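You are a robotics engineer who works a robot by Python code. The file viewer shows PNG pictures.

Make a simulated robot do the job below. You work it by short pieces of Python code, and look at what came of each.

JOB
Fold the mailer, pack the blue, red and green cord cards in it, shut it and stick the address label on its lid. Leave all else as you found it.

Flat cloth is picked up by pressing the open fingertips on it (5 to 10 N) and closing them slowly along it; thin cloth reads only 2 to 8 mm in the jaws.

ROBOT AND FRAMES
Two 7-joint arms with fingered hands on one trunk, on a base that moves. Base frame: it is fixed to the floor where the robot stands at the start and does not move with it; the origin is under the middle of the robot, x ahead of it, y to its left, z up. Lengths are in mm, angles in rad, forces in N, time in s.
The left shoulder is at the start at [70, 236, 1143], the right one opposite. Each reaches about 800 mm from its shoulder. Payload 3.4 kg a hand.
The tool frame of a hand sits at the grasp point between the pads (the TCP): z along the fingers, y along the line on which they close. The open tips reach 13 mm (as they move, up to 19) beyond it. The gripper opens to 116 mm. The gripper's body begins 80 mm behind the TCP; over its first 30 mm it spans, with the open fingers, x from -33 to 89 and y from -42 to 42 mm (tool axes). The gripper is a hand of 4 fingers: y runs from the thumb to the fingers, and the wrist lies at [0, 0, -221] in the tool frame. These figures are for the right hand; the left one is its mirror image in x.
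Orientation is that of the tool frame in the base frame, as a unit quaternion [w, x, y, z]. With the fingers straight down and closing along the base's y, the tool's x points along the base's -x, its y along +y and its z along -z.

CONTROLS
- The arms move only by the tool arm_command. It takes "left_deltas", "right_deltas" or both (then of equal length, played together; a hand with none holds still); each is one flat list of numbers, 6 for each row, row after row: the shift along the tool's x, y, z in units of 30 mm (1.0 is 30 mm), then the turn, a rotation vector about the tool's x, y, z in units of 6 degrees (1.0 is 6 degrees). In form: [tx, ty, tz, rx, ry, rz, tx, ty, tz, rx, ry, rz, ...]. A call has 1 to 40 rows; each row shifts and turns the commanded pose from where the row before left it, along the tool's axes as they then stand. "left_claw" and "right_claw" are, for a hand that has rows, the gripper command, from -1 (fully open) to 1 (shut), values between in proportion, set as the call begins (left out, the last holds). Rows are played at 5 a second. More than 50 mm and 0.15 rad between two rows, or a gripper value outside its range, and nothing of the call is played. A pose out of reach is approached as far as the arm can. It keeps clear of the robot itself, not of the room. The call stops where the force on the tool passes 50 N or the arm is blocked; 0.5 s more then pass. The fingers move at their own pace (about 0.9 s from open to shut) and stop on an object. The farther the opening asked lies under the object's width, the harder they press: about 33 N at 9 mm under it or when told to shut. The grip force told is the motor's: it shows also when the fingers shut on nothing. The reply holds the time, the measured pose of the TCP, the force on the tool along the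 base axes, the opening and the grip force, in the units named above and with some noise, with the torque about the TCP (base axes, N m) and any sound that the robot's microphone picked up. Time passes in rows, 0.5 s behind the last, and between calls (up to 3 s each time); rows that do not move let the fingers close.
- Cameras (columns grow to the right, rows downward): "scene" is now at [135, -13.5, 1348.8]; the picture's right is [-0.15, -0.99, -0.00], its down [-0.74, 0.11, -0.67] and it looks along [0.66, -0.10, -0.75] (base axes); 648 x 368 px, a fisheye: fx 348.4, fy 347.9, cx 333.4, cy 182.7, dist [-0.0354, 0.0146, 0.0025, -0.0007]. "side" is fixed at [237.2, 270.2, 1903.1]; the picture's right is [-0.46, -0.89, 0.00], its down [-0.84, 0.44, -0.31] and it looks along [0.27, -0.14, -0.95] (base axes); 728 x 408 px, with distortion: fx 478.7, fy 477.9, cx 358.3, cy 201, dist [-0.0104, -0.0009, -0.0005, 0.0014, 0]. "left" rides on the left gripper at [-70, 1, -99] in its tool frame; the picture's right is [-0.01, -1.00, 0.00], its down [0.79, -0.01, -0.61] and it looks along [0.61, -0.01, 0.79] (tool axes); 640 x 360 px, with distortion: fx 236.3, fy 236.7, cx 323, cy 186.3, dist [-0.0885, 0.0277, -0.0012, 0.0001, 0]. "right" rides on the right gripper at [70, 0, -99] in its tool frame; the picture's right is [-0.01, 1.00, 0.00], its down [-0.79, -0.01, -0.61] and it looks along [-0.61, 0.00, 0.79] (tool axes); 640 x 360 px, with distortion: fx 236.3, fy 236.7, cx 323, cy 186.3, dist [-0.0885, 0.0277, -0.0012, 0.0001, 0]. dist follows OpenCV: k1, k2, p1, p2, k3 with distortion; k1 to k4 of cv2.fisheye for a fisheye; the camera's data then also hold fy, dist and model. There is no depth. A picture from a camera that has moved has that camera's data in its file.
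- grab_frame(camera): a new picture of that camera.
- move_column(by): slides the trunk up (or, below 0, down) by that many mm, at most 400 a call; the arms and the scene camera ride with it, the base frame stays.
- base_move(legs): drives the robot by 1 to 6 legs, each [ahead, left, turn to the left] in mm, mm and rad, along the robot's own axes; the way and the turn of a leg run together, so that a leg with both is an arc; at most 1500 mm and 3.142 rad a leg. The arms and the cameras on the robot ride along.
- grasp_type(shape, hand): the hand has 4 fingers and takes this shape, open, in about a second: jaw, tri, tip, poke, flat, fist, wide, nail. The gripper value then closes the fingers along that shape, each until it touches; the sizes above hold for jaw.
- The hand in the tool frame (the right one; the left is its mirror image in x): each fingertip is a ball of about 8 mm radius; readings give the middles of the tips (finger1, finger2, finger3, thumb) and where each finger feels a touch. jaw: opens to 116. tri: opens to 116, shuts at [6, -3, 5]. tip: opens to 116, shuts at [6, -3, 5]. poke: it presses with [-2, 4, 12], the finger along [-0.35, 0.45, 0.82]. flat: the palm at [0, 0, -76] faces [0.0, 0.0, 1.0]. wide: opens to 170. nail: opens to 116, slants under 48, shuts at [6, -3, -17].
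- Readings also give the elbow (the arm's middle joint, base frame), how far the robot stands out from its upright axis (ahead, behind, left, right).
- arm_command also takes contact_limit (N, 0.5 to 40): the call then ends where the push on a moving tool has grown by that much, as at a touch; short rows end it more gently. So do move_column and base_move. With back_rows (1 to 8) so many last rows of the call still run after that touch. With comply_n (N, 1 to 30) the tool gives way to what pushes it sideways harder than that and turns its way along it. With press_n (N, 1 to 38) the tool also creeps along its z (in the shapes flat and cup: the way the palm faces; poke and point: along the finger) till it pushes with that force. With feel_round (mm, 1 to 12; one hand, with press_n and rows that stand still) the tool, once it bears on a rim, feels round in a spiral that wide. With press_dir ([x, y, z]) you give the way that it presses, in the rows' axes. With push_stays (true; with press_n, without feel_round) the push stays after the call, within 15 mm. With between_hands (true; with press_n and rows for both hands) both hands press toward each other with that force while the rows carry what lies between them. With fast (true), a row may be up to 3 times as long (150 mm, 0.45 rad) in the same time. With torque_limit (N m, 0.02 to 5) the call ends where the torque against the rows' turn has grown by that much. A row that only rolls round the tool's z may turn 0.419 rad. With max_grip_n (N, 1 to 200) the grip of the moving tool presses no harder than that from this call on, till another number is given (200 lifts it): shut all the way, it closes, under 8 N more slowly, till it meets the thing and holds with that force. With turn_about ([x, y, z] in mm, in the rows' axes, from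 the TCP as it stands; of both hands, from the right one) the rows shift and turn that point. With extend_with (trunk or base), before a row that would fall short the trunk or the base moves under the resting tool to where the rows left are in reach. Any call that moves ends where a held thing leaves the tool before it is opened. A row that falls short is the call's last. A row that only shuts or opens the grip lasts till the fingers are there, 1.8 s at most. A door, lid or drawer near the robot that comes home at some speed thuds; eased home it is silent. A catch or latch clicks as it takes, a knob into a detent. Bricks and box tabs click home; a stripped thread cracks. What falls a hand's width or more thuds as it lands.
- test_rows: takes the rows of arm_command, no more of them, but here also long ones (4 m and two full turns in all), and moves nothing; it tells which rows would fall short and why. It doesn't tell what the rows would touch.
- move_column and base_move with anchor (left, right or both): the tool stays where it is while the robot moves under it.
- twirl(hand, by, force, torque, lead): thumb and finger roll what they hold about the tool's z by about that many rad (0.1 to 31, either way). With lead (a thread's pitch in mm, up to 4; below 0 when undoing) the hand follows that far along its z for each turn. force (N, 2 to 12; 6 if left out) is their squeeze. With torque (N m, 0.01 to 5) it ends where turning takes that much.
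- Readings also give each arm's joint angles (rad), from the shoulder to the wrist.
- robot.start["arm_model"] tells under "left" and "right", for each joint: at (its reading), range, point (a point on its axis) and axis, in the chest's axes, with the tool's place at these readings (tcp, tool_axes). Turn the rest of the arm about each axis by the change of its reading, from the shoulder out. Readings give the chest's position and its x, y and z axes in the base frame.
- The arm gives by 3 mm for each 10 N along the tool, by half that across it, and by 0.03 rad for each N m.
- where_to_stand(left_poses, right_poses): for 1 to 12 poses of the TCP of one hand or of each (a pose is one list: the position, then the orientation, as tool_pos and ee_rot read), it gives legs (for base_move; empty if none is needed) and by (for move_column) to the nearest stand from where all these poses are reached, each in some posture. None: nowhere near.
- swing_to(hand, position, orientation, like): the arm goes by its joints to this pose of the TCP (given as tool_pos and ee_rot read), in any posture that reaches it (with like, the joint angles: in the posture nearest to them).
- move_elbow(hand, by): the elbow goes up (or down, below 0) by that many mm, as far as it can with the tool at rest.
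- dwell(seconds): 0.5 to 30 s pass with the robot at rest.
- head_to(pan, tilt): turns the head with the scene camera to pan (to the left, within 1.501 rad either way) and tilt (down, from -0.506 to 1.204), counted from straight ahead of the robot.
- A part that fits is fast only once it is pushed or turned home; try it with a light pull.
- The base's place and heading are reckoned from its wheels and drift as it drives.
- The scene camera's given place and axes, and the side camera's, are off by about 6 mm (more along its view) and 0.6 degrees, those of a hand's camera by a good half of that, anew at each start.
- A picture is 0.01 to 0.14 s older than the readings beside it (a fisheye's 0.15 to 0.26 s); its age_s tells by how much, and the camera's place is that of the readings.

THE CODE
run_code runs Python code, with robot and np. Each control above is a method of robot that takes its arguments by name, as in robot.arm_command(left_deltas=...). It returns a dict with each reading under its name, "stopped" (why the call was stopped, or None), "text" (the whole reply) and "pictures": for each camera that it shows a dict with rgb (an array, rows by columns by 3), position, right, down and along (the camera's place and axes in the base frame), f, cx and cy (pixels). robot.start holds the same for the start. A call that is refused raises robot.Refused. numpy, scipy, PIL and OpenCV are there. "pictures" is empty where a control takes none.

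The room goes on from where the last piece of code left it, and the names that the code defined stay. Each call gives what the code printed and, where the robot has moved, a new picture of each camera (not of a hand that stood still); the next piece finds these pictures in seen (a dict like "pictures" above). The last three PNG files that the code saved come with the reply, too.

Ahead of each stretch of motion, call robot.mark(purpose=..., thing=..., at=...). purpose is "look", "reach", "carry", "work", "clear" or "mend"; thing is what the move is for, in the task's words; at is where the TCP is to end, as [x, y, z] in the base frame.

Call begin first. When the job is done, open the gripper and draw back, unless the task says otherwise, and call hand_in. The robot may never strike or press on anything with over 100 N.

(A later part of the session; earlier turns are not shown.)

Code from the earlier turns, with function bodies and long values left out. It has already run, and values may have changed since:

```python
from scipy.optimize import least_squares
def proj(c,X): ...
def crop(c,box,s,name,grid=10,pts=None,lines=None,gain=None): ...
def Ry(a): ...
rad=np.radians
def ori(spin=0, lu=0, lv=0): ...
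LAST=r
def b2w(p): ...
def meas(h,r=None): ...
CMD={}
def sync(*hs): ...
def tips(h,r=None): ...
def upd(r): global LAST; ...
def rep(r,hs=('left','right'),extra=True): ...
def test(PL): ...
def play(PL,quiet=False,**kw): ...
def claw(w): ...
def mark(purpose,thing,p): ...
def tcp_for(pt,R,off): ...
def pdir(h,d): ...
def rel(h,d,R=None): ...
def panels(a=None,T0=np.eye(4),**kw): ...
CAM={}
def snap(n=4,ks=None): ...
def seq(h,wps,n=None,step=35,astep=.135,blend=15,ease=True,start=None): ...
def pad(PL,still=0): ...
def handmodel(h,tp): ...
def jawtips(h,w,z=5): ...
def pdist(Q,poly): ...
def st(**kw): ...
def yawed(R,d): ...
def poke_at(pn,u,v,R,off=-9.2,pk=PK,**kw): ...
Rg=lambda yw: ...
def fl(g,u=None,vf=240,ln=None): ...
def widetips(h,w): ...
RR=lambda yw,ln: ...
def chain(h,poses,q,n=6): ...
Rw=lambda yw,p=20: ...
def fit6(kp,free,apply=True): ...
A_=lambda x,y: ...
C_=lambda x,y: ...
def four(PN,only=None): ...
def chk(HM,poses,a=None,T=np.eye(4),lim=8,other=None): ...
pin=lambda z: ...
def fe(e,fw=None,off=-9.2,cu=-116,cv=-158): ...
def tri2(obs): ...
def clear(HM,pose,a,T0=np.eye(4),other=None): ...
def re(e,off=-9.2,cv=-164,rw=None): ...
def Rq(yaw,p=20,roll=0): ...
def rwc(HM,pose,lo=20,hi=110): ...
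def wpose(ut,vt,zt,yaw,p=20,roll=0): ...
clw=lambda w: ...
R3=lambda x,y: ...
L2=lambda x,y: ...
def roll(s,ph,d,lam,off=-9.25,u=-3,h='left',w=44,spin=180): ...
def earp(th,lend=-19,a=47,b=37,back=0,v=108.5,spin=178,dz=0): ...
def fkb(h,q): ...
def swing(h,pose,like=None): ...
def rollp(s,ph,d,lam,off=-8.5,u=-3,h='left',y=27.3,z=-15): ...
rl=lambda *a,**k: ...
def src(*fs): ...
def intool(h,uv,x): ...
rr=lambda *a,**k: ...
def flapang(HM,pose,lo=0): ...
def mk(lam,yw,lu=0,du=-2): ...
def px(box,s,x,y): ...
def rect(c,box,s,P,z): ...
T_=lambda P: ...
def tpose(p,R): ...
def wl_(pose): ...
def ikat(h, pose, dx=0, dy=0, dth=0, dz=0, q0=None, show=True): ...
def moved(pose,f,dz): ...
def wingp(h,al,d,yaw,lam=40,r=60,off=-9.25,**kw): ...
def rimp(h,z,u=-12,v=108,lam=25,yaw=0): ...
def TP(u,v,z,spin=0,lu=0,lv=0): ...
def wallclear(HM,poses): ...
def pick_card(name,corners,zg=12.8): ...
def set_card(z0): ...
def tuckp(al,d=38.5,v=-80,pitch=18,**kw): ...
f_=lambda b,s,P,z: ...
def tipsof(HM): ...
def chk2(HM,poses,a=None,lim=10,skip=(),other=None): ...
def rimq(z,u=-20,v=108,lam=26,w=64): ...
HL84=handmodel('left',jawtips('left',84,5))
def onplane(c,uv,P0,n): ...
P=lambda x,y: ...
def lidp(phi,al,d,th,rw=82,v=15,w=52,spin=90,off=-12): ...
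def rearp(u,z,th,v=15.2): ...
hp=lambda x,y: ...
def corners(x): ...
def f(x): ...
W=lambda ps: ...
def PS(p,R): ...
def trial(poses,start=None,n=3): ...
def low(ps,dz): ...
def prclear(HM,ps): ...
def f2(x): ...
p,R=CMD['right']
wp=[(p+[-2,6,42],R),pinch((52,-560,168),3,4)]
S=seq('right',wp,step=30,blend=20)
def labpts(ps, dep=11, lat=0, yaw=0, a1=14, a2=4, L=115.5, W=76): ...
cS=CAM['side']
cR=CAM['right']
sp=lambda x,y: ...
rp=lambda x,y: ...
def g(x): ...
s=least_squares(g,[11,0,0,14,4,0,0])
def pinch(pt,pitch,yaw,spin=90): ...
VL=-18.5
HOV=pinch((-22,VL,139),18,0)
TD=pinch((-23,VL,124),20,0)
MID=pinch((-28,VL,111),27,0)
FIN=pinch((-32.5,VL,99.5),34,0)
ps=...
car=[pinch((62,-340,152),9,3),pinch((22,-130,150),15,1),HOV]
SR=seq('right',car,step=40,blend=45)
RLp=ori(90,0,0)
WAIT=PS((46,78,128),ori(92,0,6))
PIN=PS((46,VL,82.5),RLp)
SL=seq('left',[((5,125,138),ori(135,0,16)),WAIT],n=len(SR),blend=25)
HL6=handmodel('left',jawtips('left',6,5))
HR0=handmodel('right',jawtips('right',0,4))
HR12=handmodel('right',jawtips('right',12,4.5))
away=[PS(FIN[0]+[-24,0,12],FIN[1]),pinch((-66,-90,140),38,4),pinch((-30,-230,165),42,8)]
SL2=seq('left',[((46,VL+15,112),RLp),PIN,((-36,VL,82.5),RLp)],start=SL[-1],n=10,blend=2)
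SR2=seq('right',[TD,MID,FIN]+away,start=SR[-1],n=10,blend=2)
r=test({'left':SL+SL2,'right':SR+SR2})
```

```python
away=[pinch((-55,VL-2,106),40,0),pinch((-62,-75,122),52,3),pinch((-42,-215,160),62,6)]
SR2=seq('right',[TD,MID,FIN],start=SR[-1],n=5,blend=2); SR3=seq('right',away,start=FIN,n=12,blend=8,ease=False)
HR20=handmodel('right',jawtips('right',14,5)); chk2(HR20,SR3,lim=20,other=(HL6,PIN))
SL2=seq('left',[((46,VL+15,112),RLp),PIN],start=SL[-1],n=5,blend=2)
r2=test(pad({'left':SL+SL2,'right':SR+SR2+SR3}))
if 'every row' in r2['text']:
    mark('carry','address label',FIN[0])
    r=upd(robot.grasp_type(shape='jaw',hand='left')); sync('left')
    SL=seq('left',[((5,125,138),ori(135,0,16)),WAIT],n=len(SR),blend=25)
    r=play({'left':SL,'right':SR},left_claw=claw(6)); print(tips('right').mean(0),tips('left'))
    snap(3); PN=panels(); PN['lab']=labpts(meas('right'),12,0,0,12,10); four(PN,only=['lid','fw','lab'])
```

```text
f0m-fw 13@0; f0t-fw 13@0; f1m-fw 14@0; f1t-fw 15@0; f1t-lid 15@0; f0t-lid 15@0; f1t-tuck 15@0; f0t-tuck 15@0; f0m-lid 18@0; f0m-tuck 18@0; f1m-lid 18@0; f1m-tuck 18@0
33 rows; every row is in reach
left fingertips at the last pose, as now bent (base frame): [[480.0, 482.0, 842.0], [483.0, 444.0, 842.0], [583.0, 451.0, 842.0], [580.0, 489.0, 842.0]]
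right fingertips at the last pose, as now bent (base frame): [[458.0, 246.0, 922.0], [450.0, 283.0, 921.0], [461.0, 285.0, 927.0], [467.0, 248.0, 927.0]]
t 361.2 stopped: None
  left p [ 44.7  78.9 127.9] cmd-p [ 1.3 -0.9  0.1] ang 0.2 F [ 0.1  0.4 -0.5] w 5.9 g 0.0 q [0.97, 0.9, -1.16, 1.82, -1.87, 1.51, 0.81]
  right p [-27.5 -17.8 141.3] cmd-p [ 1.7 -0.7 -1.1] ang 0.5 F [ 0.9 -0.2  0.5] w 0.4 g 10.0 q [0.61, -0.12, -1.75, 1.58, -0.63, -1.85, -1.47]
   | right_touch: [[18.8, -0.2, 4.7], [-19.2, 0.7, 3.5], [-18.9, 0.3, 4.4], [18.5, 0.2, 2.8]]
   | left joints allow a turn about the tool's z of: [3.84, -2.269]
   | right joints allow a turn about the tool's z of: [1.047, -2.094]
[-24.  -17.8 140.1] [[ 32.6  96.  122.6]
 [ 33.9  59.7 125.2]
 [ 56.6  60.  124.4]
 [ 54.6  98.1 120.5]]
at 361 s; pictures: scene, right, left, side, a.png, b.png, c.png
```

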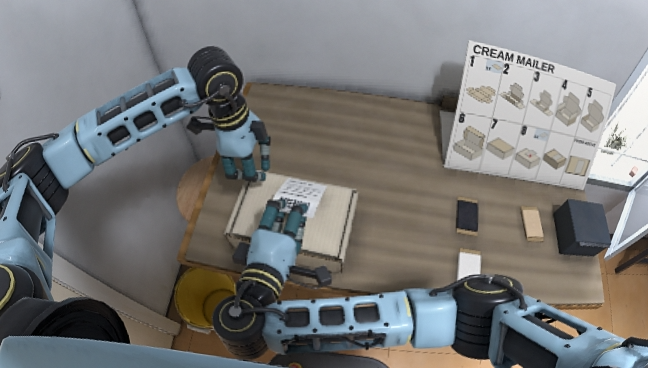

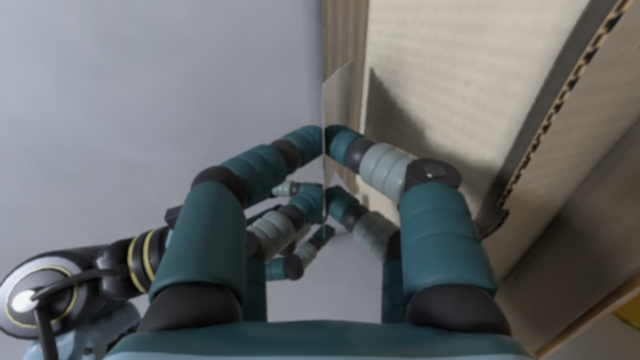

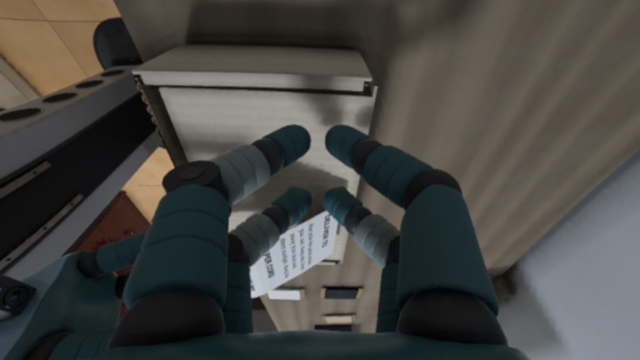

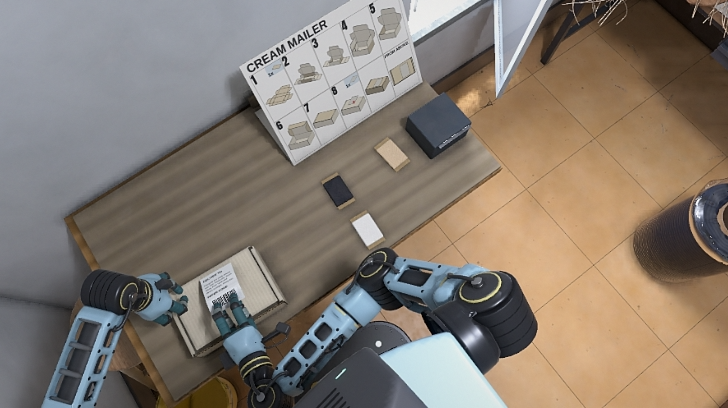

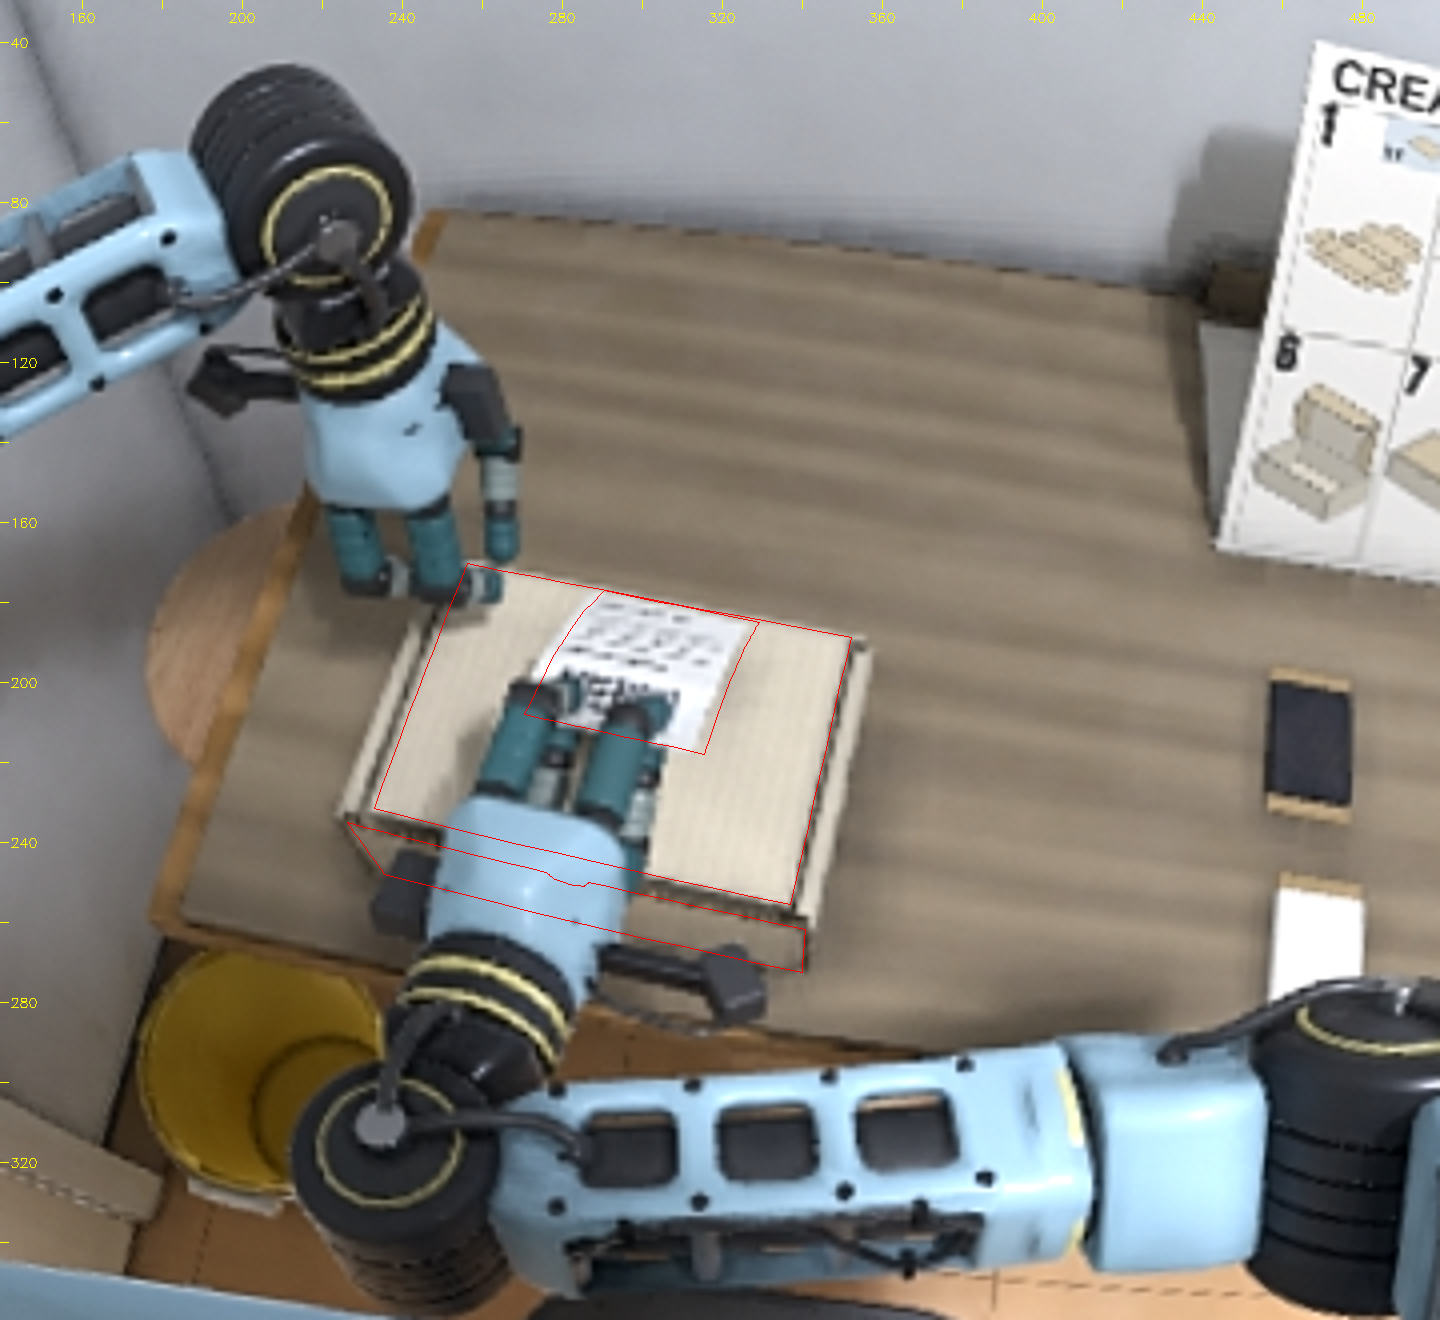

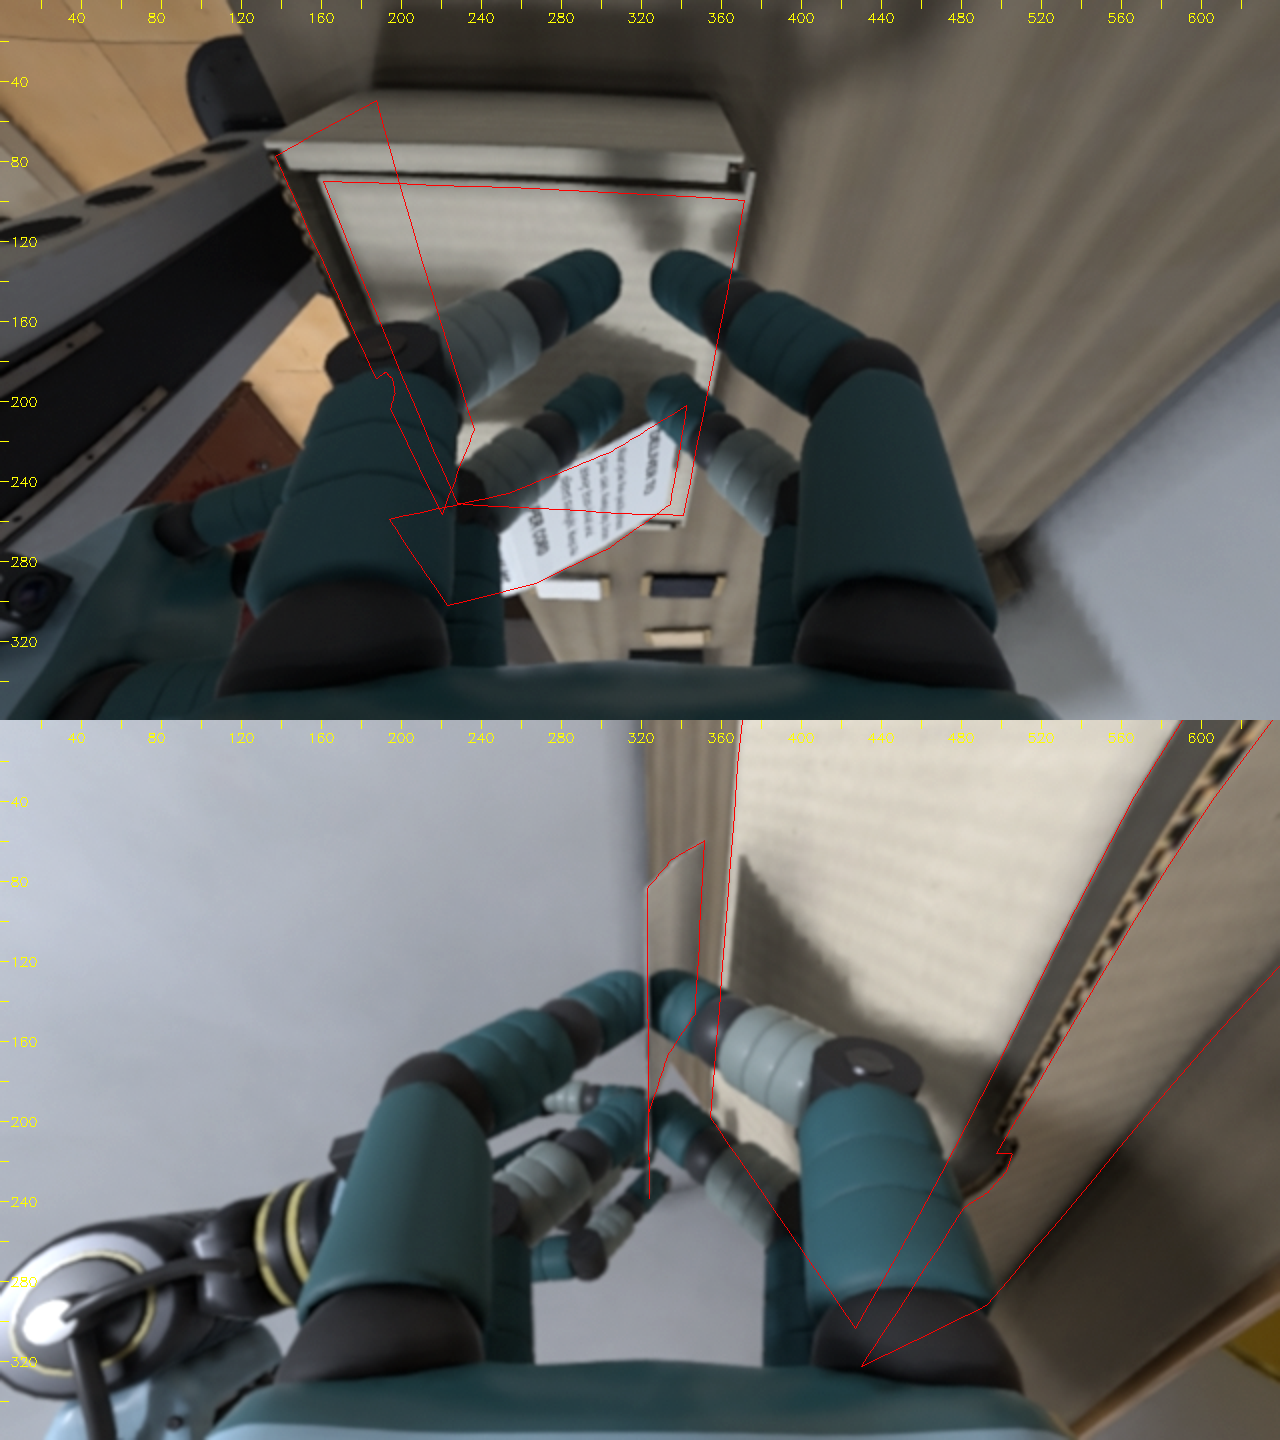

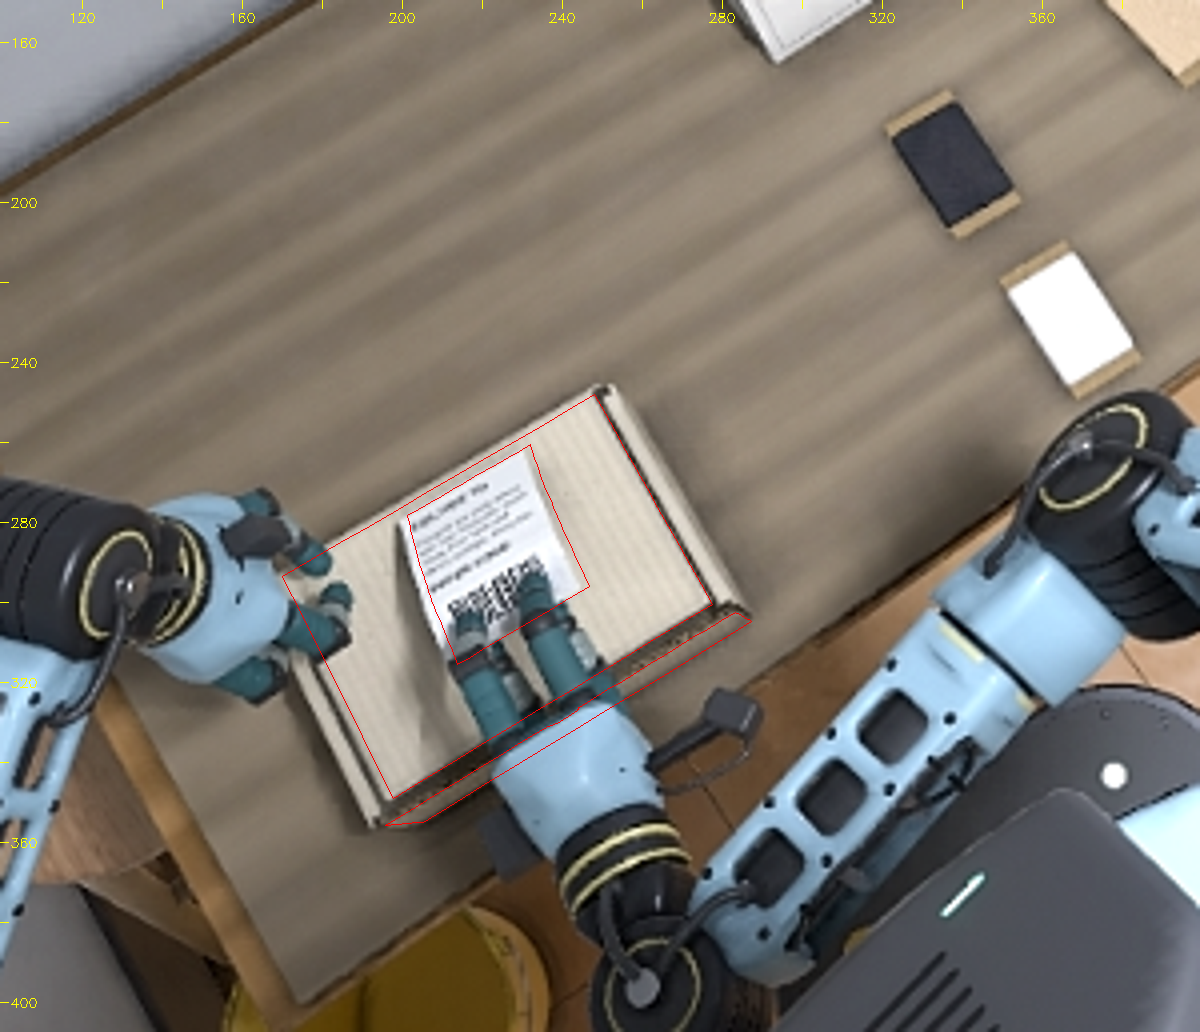

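```python
off=np.array([2.3,-0.5,-0.8])
SR=seq('right',[(p[0]+off,p[1]) for p in (TD,MID,FIN)],n=6,blend=3)
offL=np.array([1,-0.6,0])
SL=seq('left',[((47,20,116),RLp),((47,VL,100),RLp),(np.array([47,VL,92.])+offL,RLp)],n=8,blend=12)
SL=[CMD['left']]+SL; PL=pad({'left':SL,'right':SR}); r=test(PL)
if 'every row' in r['text']:
    r=play(PL); print(tips('right').mean(0),tips('left'))
    snap(3); PN=panels(); PN['lab']=np.array([(65.3,VL+38,70),(65.3,VL-38,70),(-50.2,VL-38,68.5),(-50.2,VL+38,68.5),(65.3,VL+38,70)]); four(PN,only=['lid','fw','lab'])
```

```text
9 rows; every row is in reach
left fingertips at the last pose, as now bent (base frame): [[522.0, 484.0, 852.0], [525.0, 446.0, 851.0], [546.0, 448.0, 851.0], [544.0, 486.0, 851.0]]
right fingertips at the last pose, as now bent (base frame): [[455.0, 442.0, 858.0], [452.0, 480.0, 859.0], [458.0, 481.0, 869.0], [460.0, 444.0, 869.0]]
t 363.4 stopped: None
  left p [ 48.  -20.1  90.9] cmd-p [-0.   1.   1.1] ang 0.3 F [-0.4 -0.5  0.8] w 5.9 g 0.1 q [0.99, 0.56, -1.3, 1.69, -2.06, 1.57, 1.0]
  right p [-32.7 -18.6 101.2] cmd-p [-0.8 -0.4 -0.3] ang 0.3 F [ 0.   0.3 -0.6] w 0.4 g 9.8 q [0.55, -0.09, -1.63, 1.61, -0.43, -1.77, -1.53]
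   | right_touch: [[19.4, -0.2, 4.0], [-19.1, 0.1, 4.2], [-19.6, 0.0, 4.6], [17.5, 0.8, 2.6]]
   | left joints allow a turn about the tool's z of: [4.014, -2.443]
   | right joints allow a turn about the tool's z of: [0.698, -2.094]
[-29.6 -18.6  99.1] [[ 36.7  -2.1  87.2]
 [ 36.6 -38.5  86.3]
 [ 59.3 -38.9  85.6]
 [ 58.8  -0.6  85.4]]
at 363 s; pictures: scene, right, left, side, a.png, b.png, c.png
```

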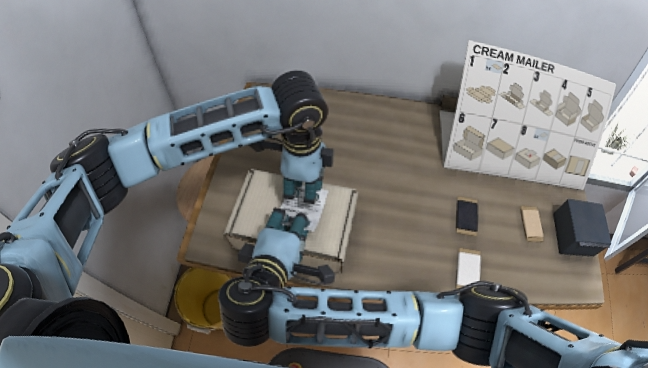

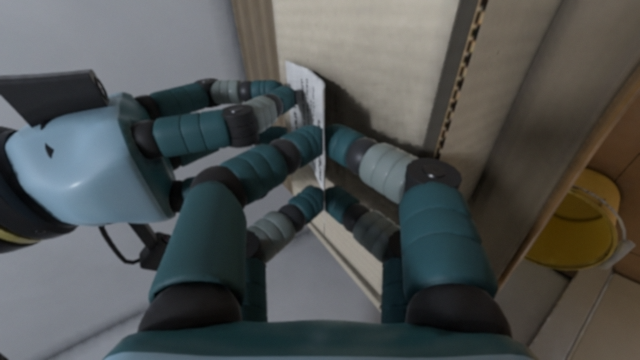

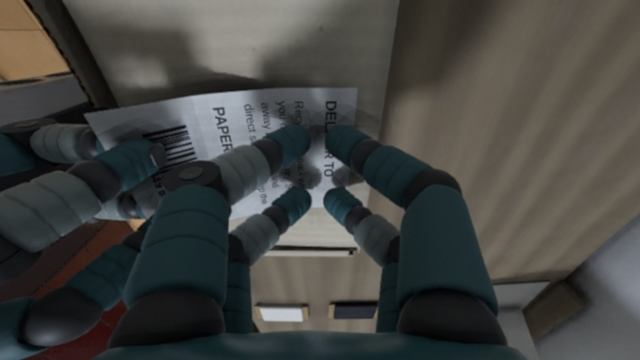

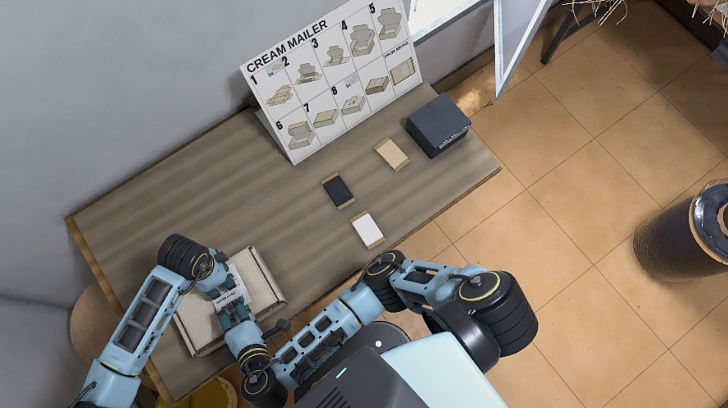

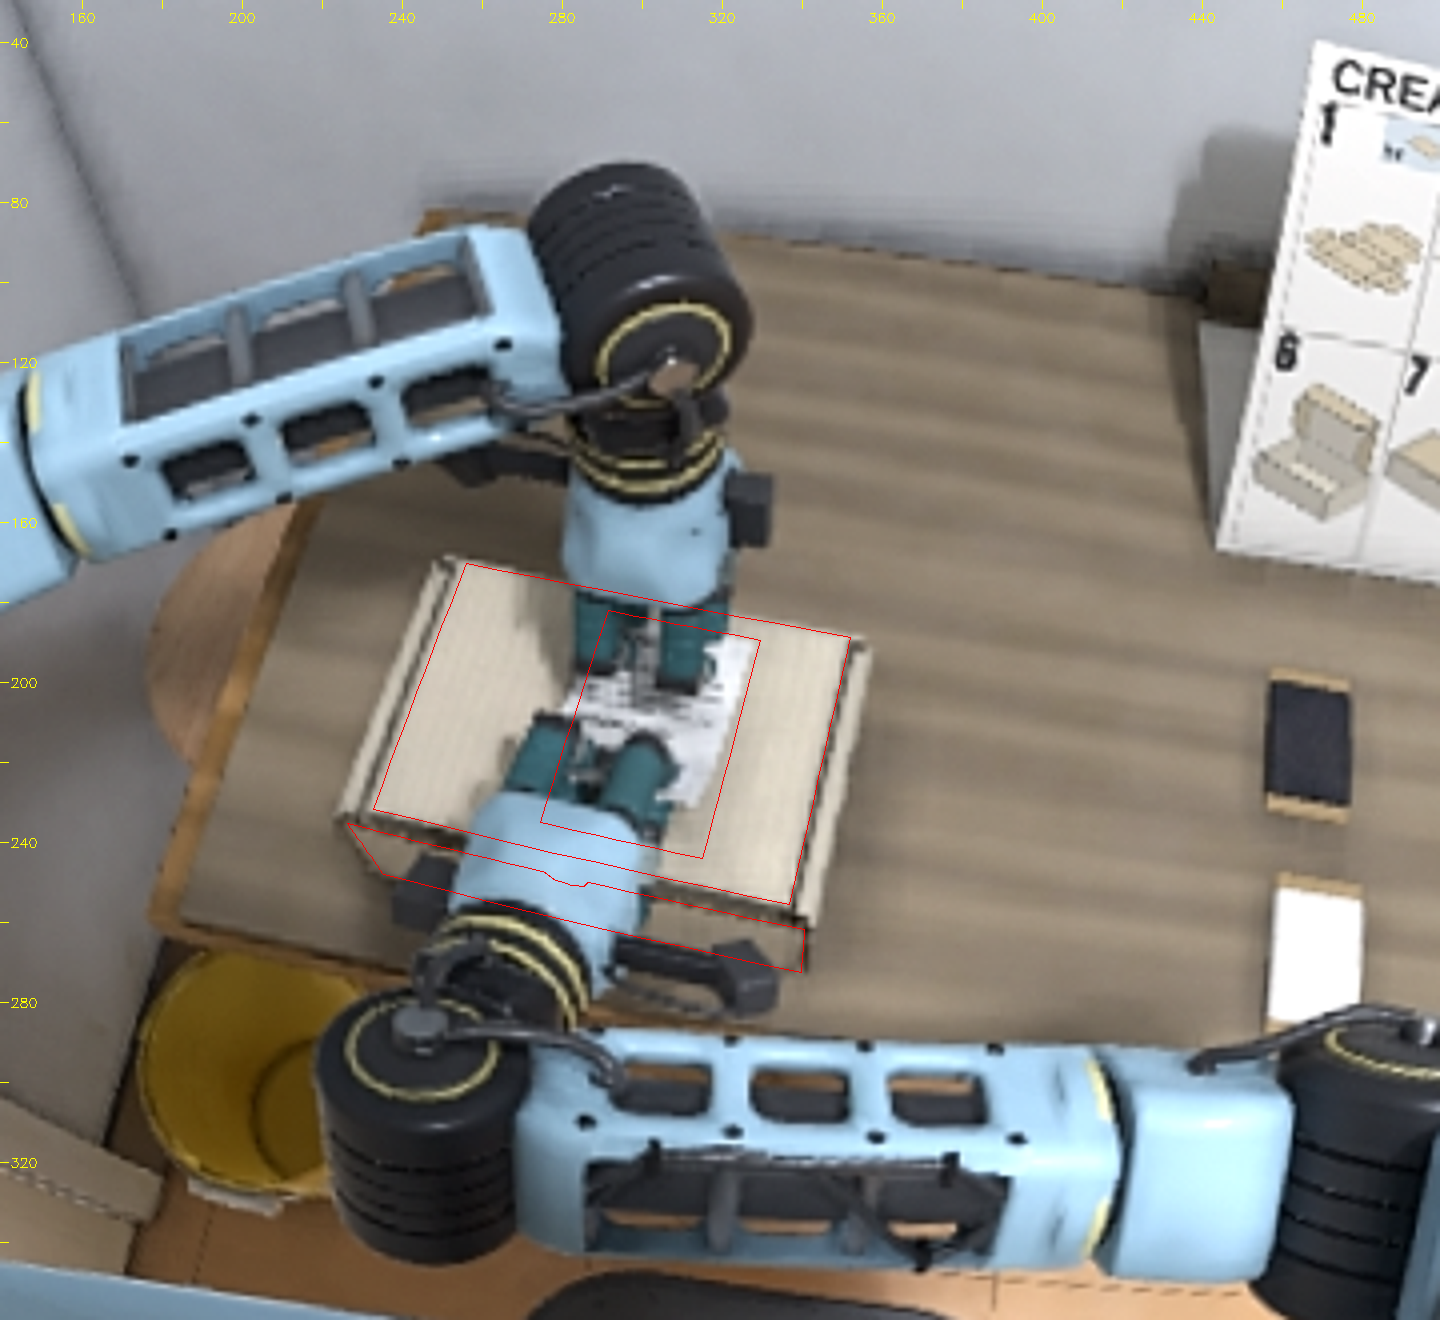

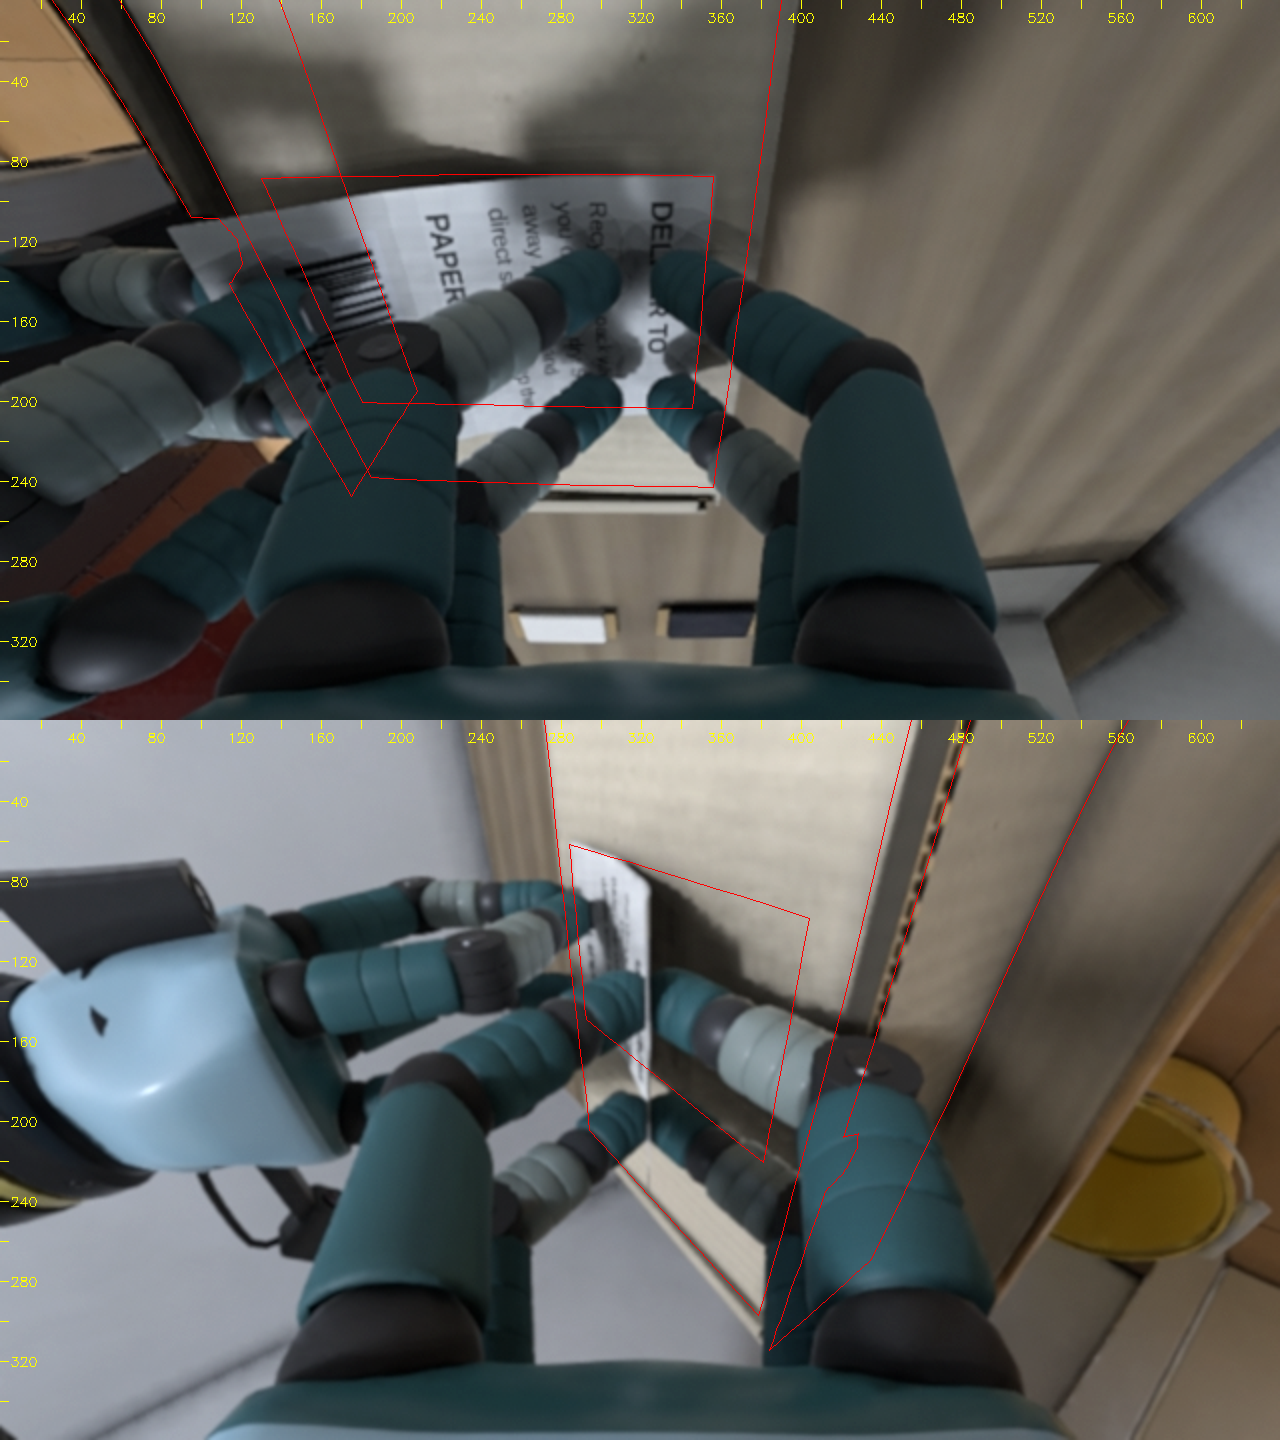

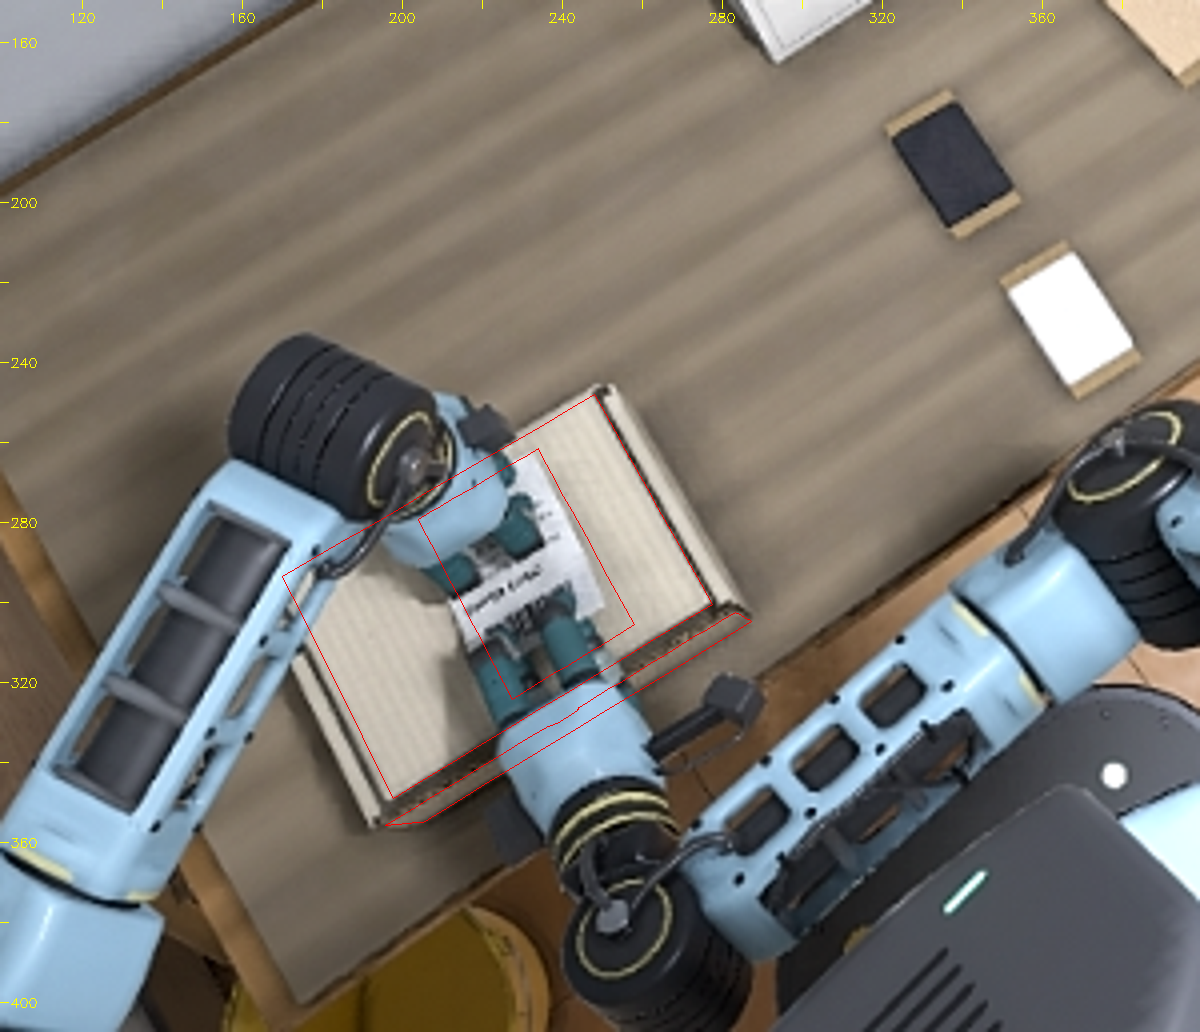

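```python
mark('work','address label: press its far end onto the lid',CMD['left'][0]+[0,0,-10])
r=play({'left':[rel('left',(0,0,-5))]*6},press_n=10,press_dir=pdir('left',(0,0,-1)),push_stays=True); rep(r,('right',),False); print(tips('left'),tips('right').mean(0))
away=[pinch((-55,VL-2,106),40,0),pinch((-62,-75,122),52,3),pinch((-42,-215,160),62,6)]
SR=[CMD['right']]*2+seq('right',away,step=28,blend=8); r=test({'right':SR})
if 'every row' in r['text'] and LAST['left_wrist_force'][2]>4:
    mark('clear','address label: let go of its near end',SR[-1][0])
    r=play({'right':SR},right_claw=claw(14)); rep(r,('left',),False)
snap(3); four(PN,only=['lid','fw','lab'])
```

```text
t 364.8 stopped: None
  left p [ 48.2 -19.3  82.9] cmd-p [-0.2  0.2  4.1] ang 0.6 F [ 0.1  0.1 10.1] w 6.9 g 0.0 q [0.98, 0.55, -1.31, 1.67, -2.07, 1.55, 0.99]
   | left_mean force: [1.06, 0.51, 8.74]
   | left_still pressing with: 10
   | left_touch: [[-21.7, 12.0, 14.3], -, [17.1, -10.5, 13.3], [-19.1, -11.2, 12.2]]
   | right_mean force: [1.0, 0.31, -0.28]
   | right_touch: [[19.2, -0.8, 3.8], [-18.3, -0.5, 4.7], [-19.0, 0.3, 2.9], [18.4, 0.4, 2.9]]
   | left joints allow a turn about the tool's z of: [4.014, -2.443]
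t 364.8 stopped: None
  right p [-32.5 -18.9 101. ] cmd-p [-1.  -0.1 -0.1] ang 0.3 F [ 0.7  0.2 -0.4] w 0.4 g 9.9 q [0.55, -0.09, -1.63, 1.61, -0.43, -1.77, -1.53]
[[ 36.8  -1.3  79.1]
 [ 36.8 -37.7  78.2]
 [ 58.6 -38.3  78.5]
 [ 58.3  -0.3  78.9]] [-29.4 -18.8  98.9]
12 rows; every row is in reach
right fingertips at the last pose, as now bent (base frame): [[457.0, 246.0, 921.0], [450.0, 283.0, 922.0], [460.0, 285.0, 927.0], [467.0, 248.0, 928.0]]
t 369.0 stopped: None
  right p [ -45.2 -214.9  163.4] cmd-p [ 1.3 -0.3  0.1] ang 0.3 F [-1.  -0.2 -0.2] w 13.4 g 0.1 q [0.48, 0.6, -1.11, 2.47, 0.26, -1.89, -1.91]
   | left_still pressing with: 10
   | left_touch: [-, -, [18.2, -12.2, 14.1], [-20.2, -11.8, 13.8]]
   | right joints allow a turn about the tool's z of: [2.793, -2.618]
t 369.0 stopped: None
  left p [ 47.1 -19.7  83.2] cmd-p [ 1.1  0.4 -0.3] ang 0.3 F [-1.   1.6  8.5] w 6.1 g 0.1 q [0.98, 0.55, -1.31, 1.67, -2.07, 1.55, 0.99]
at 369 s; pictures: scene, right, left, side, a.png, b.png, c.png
```

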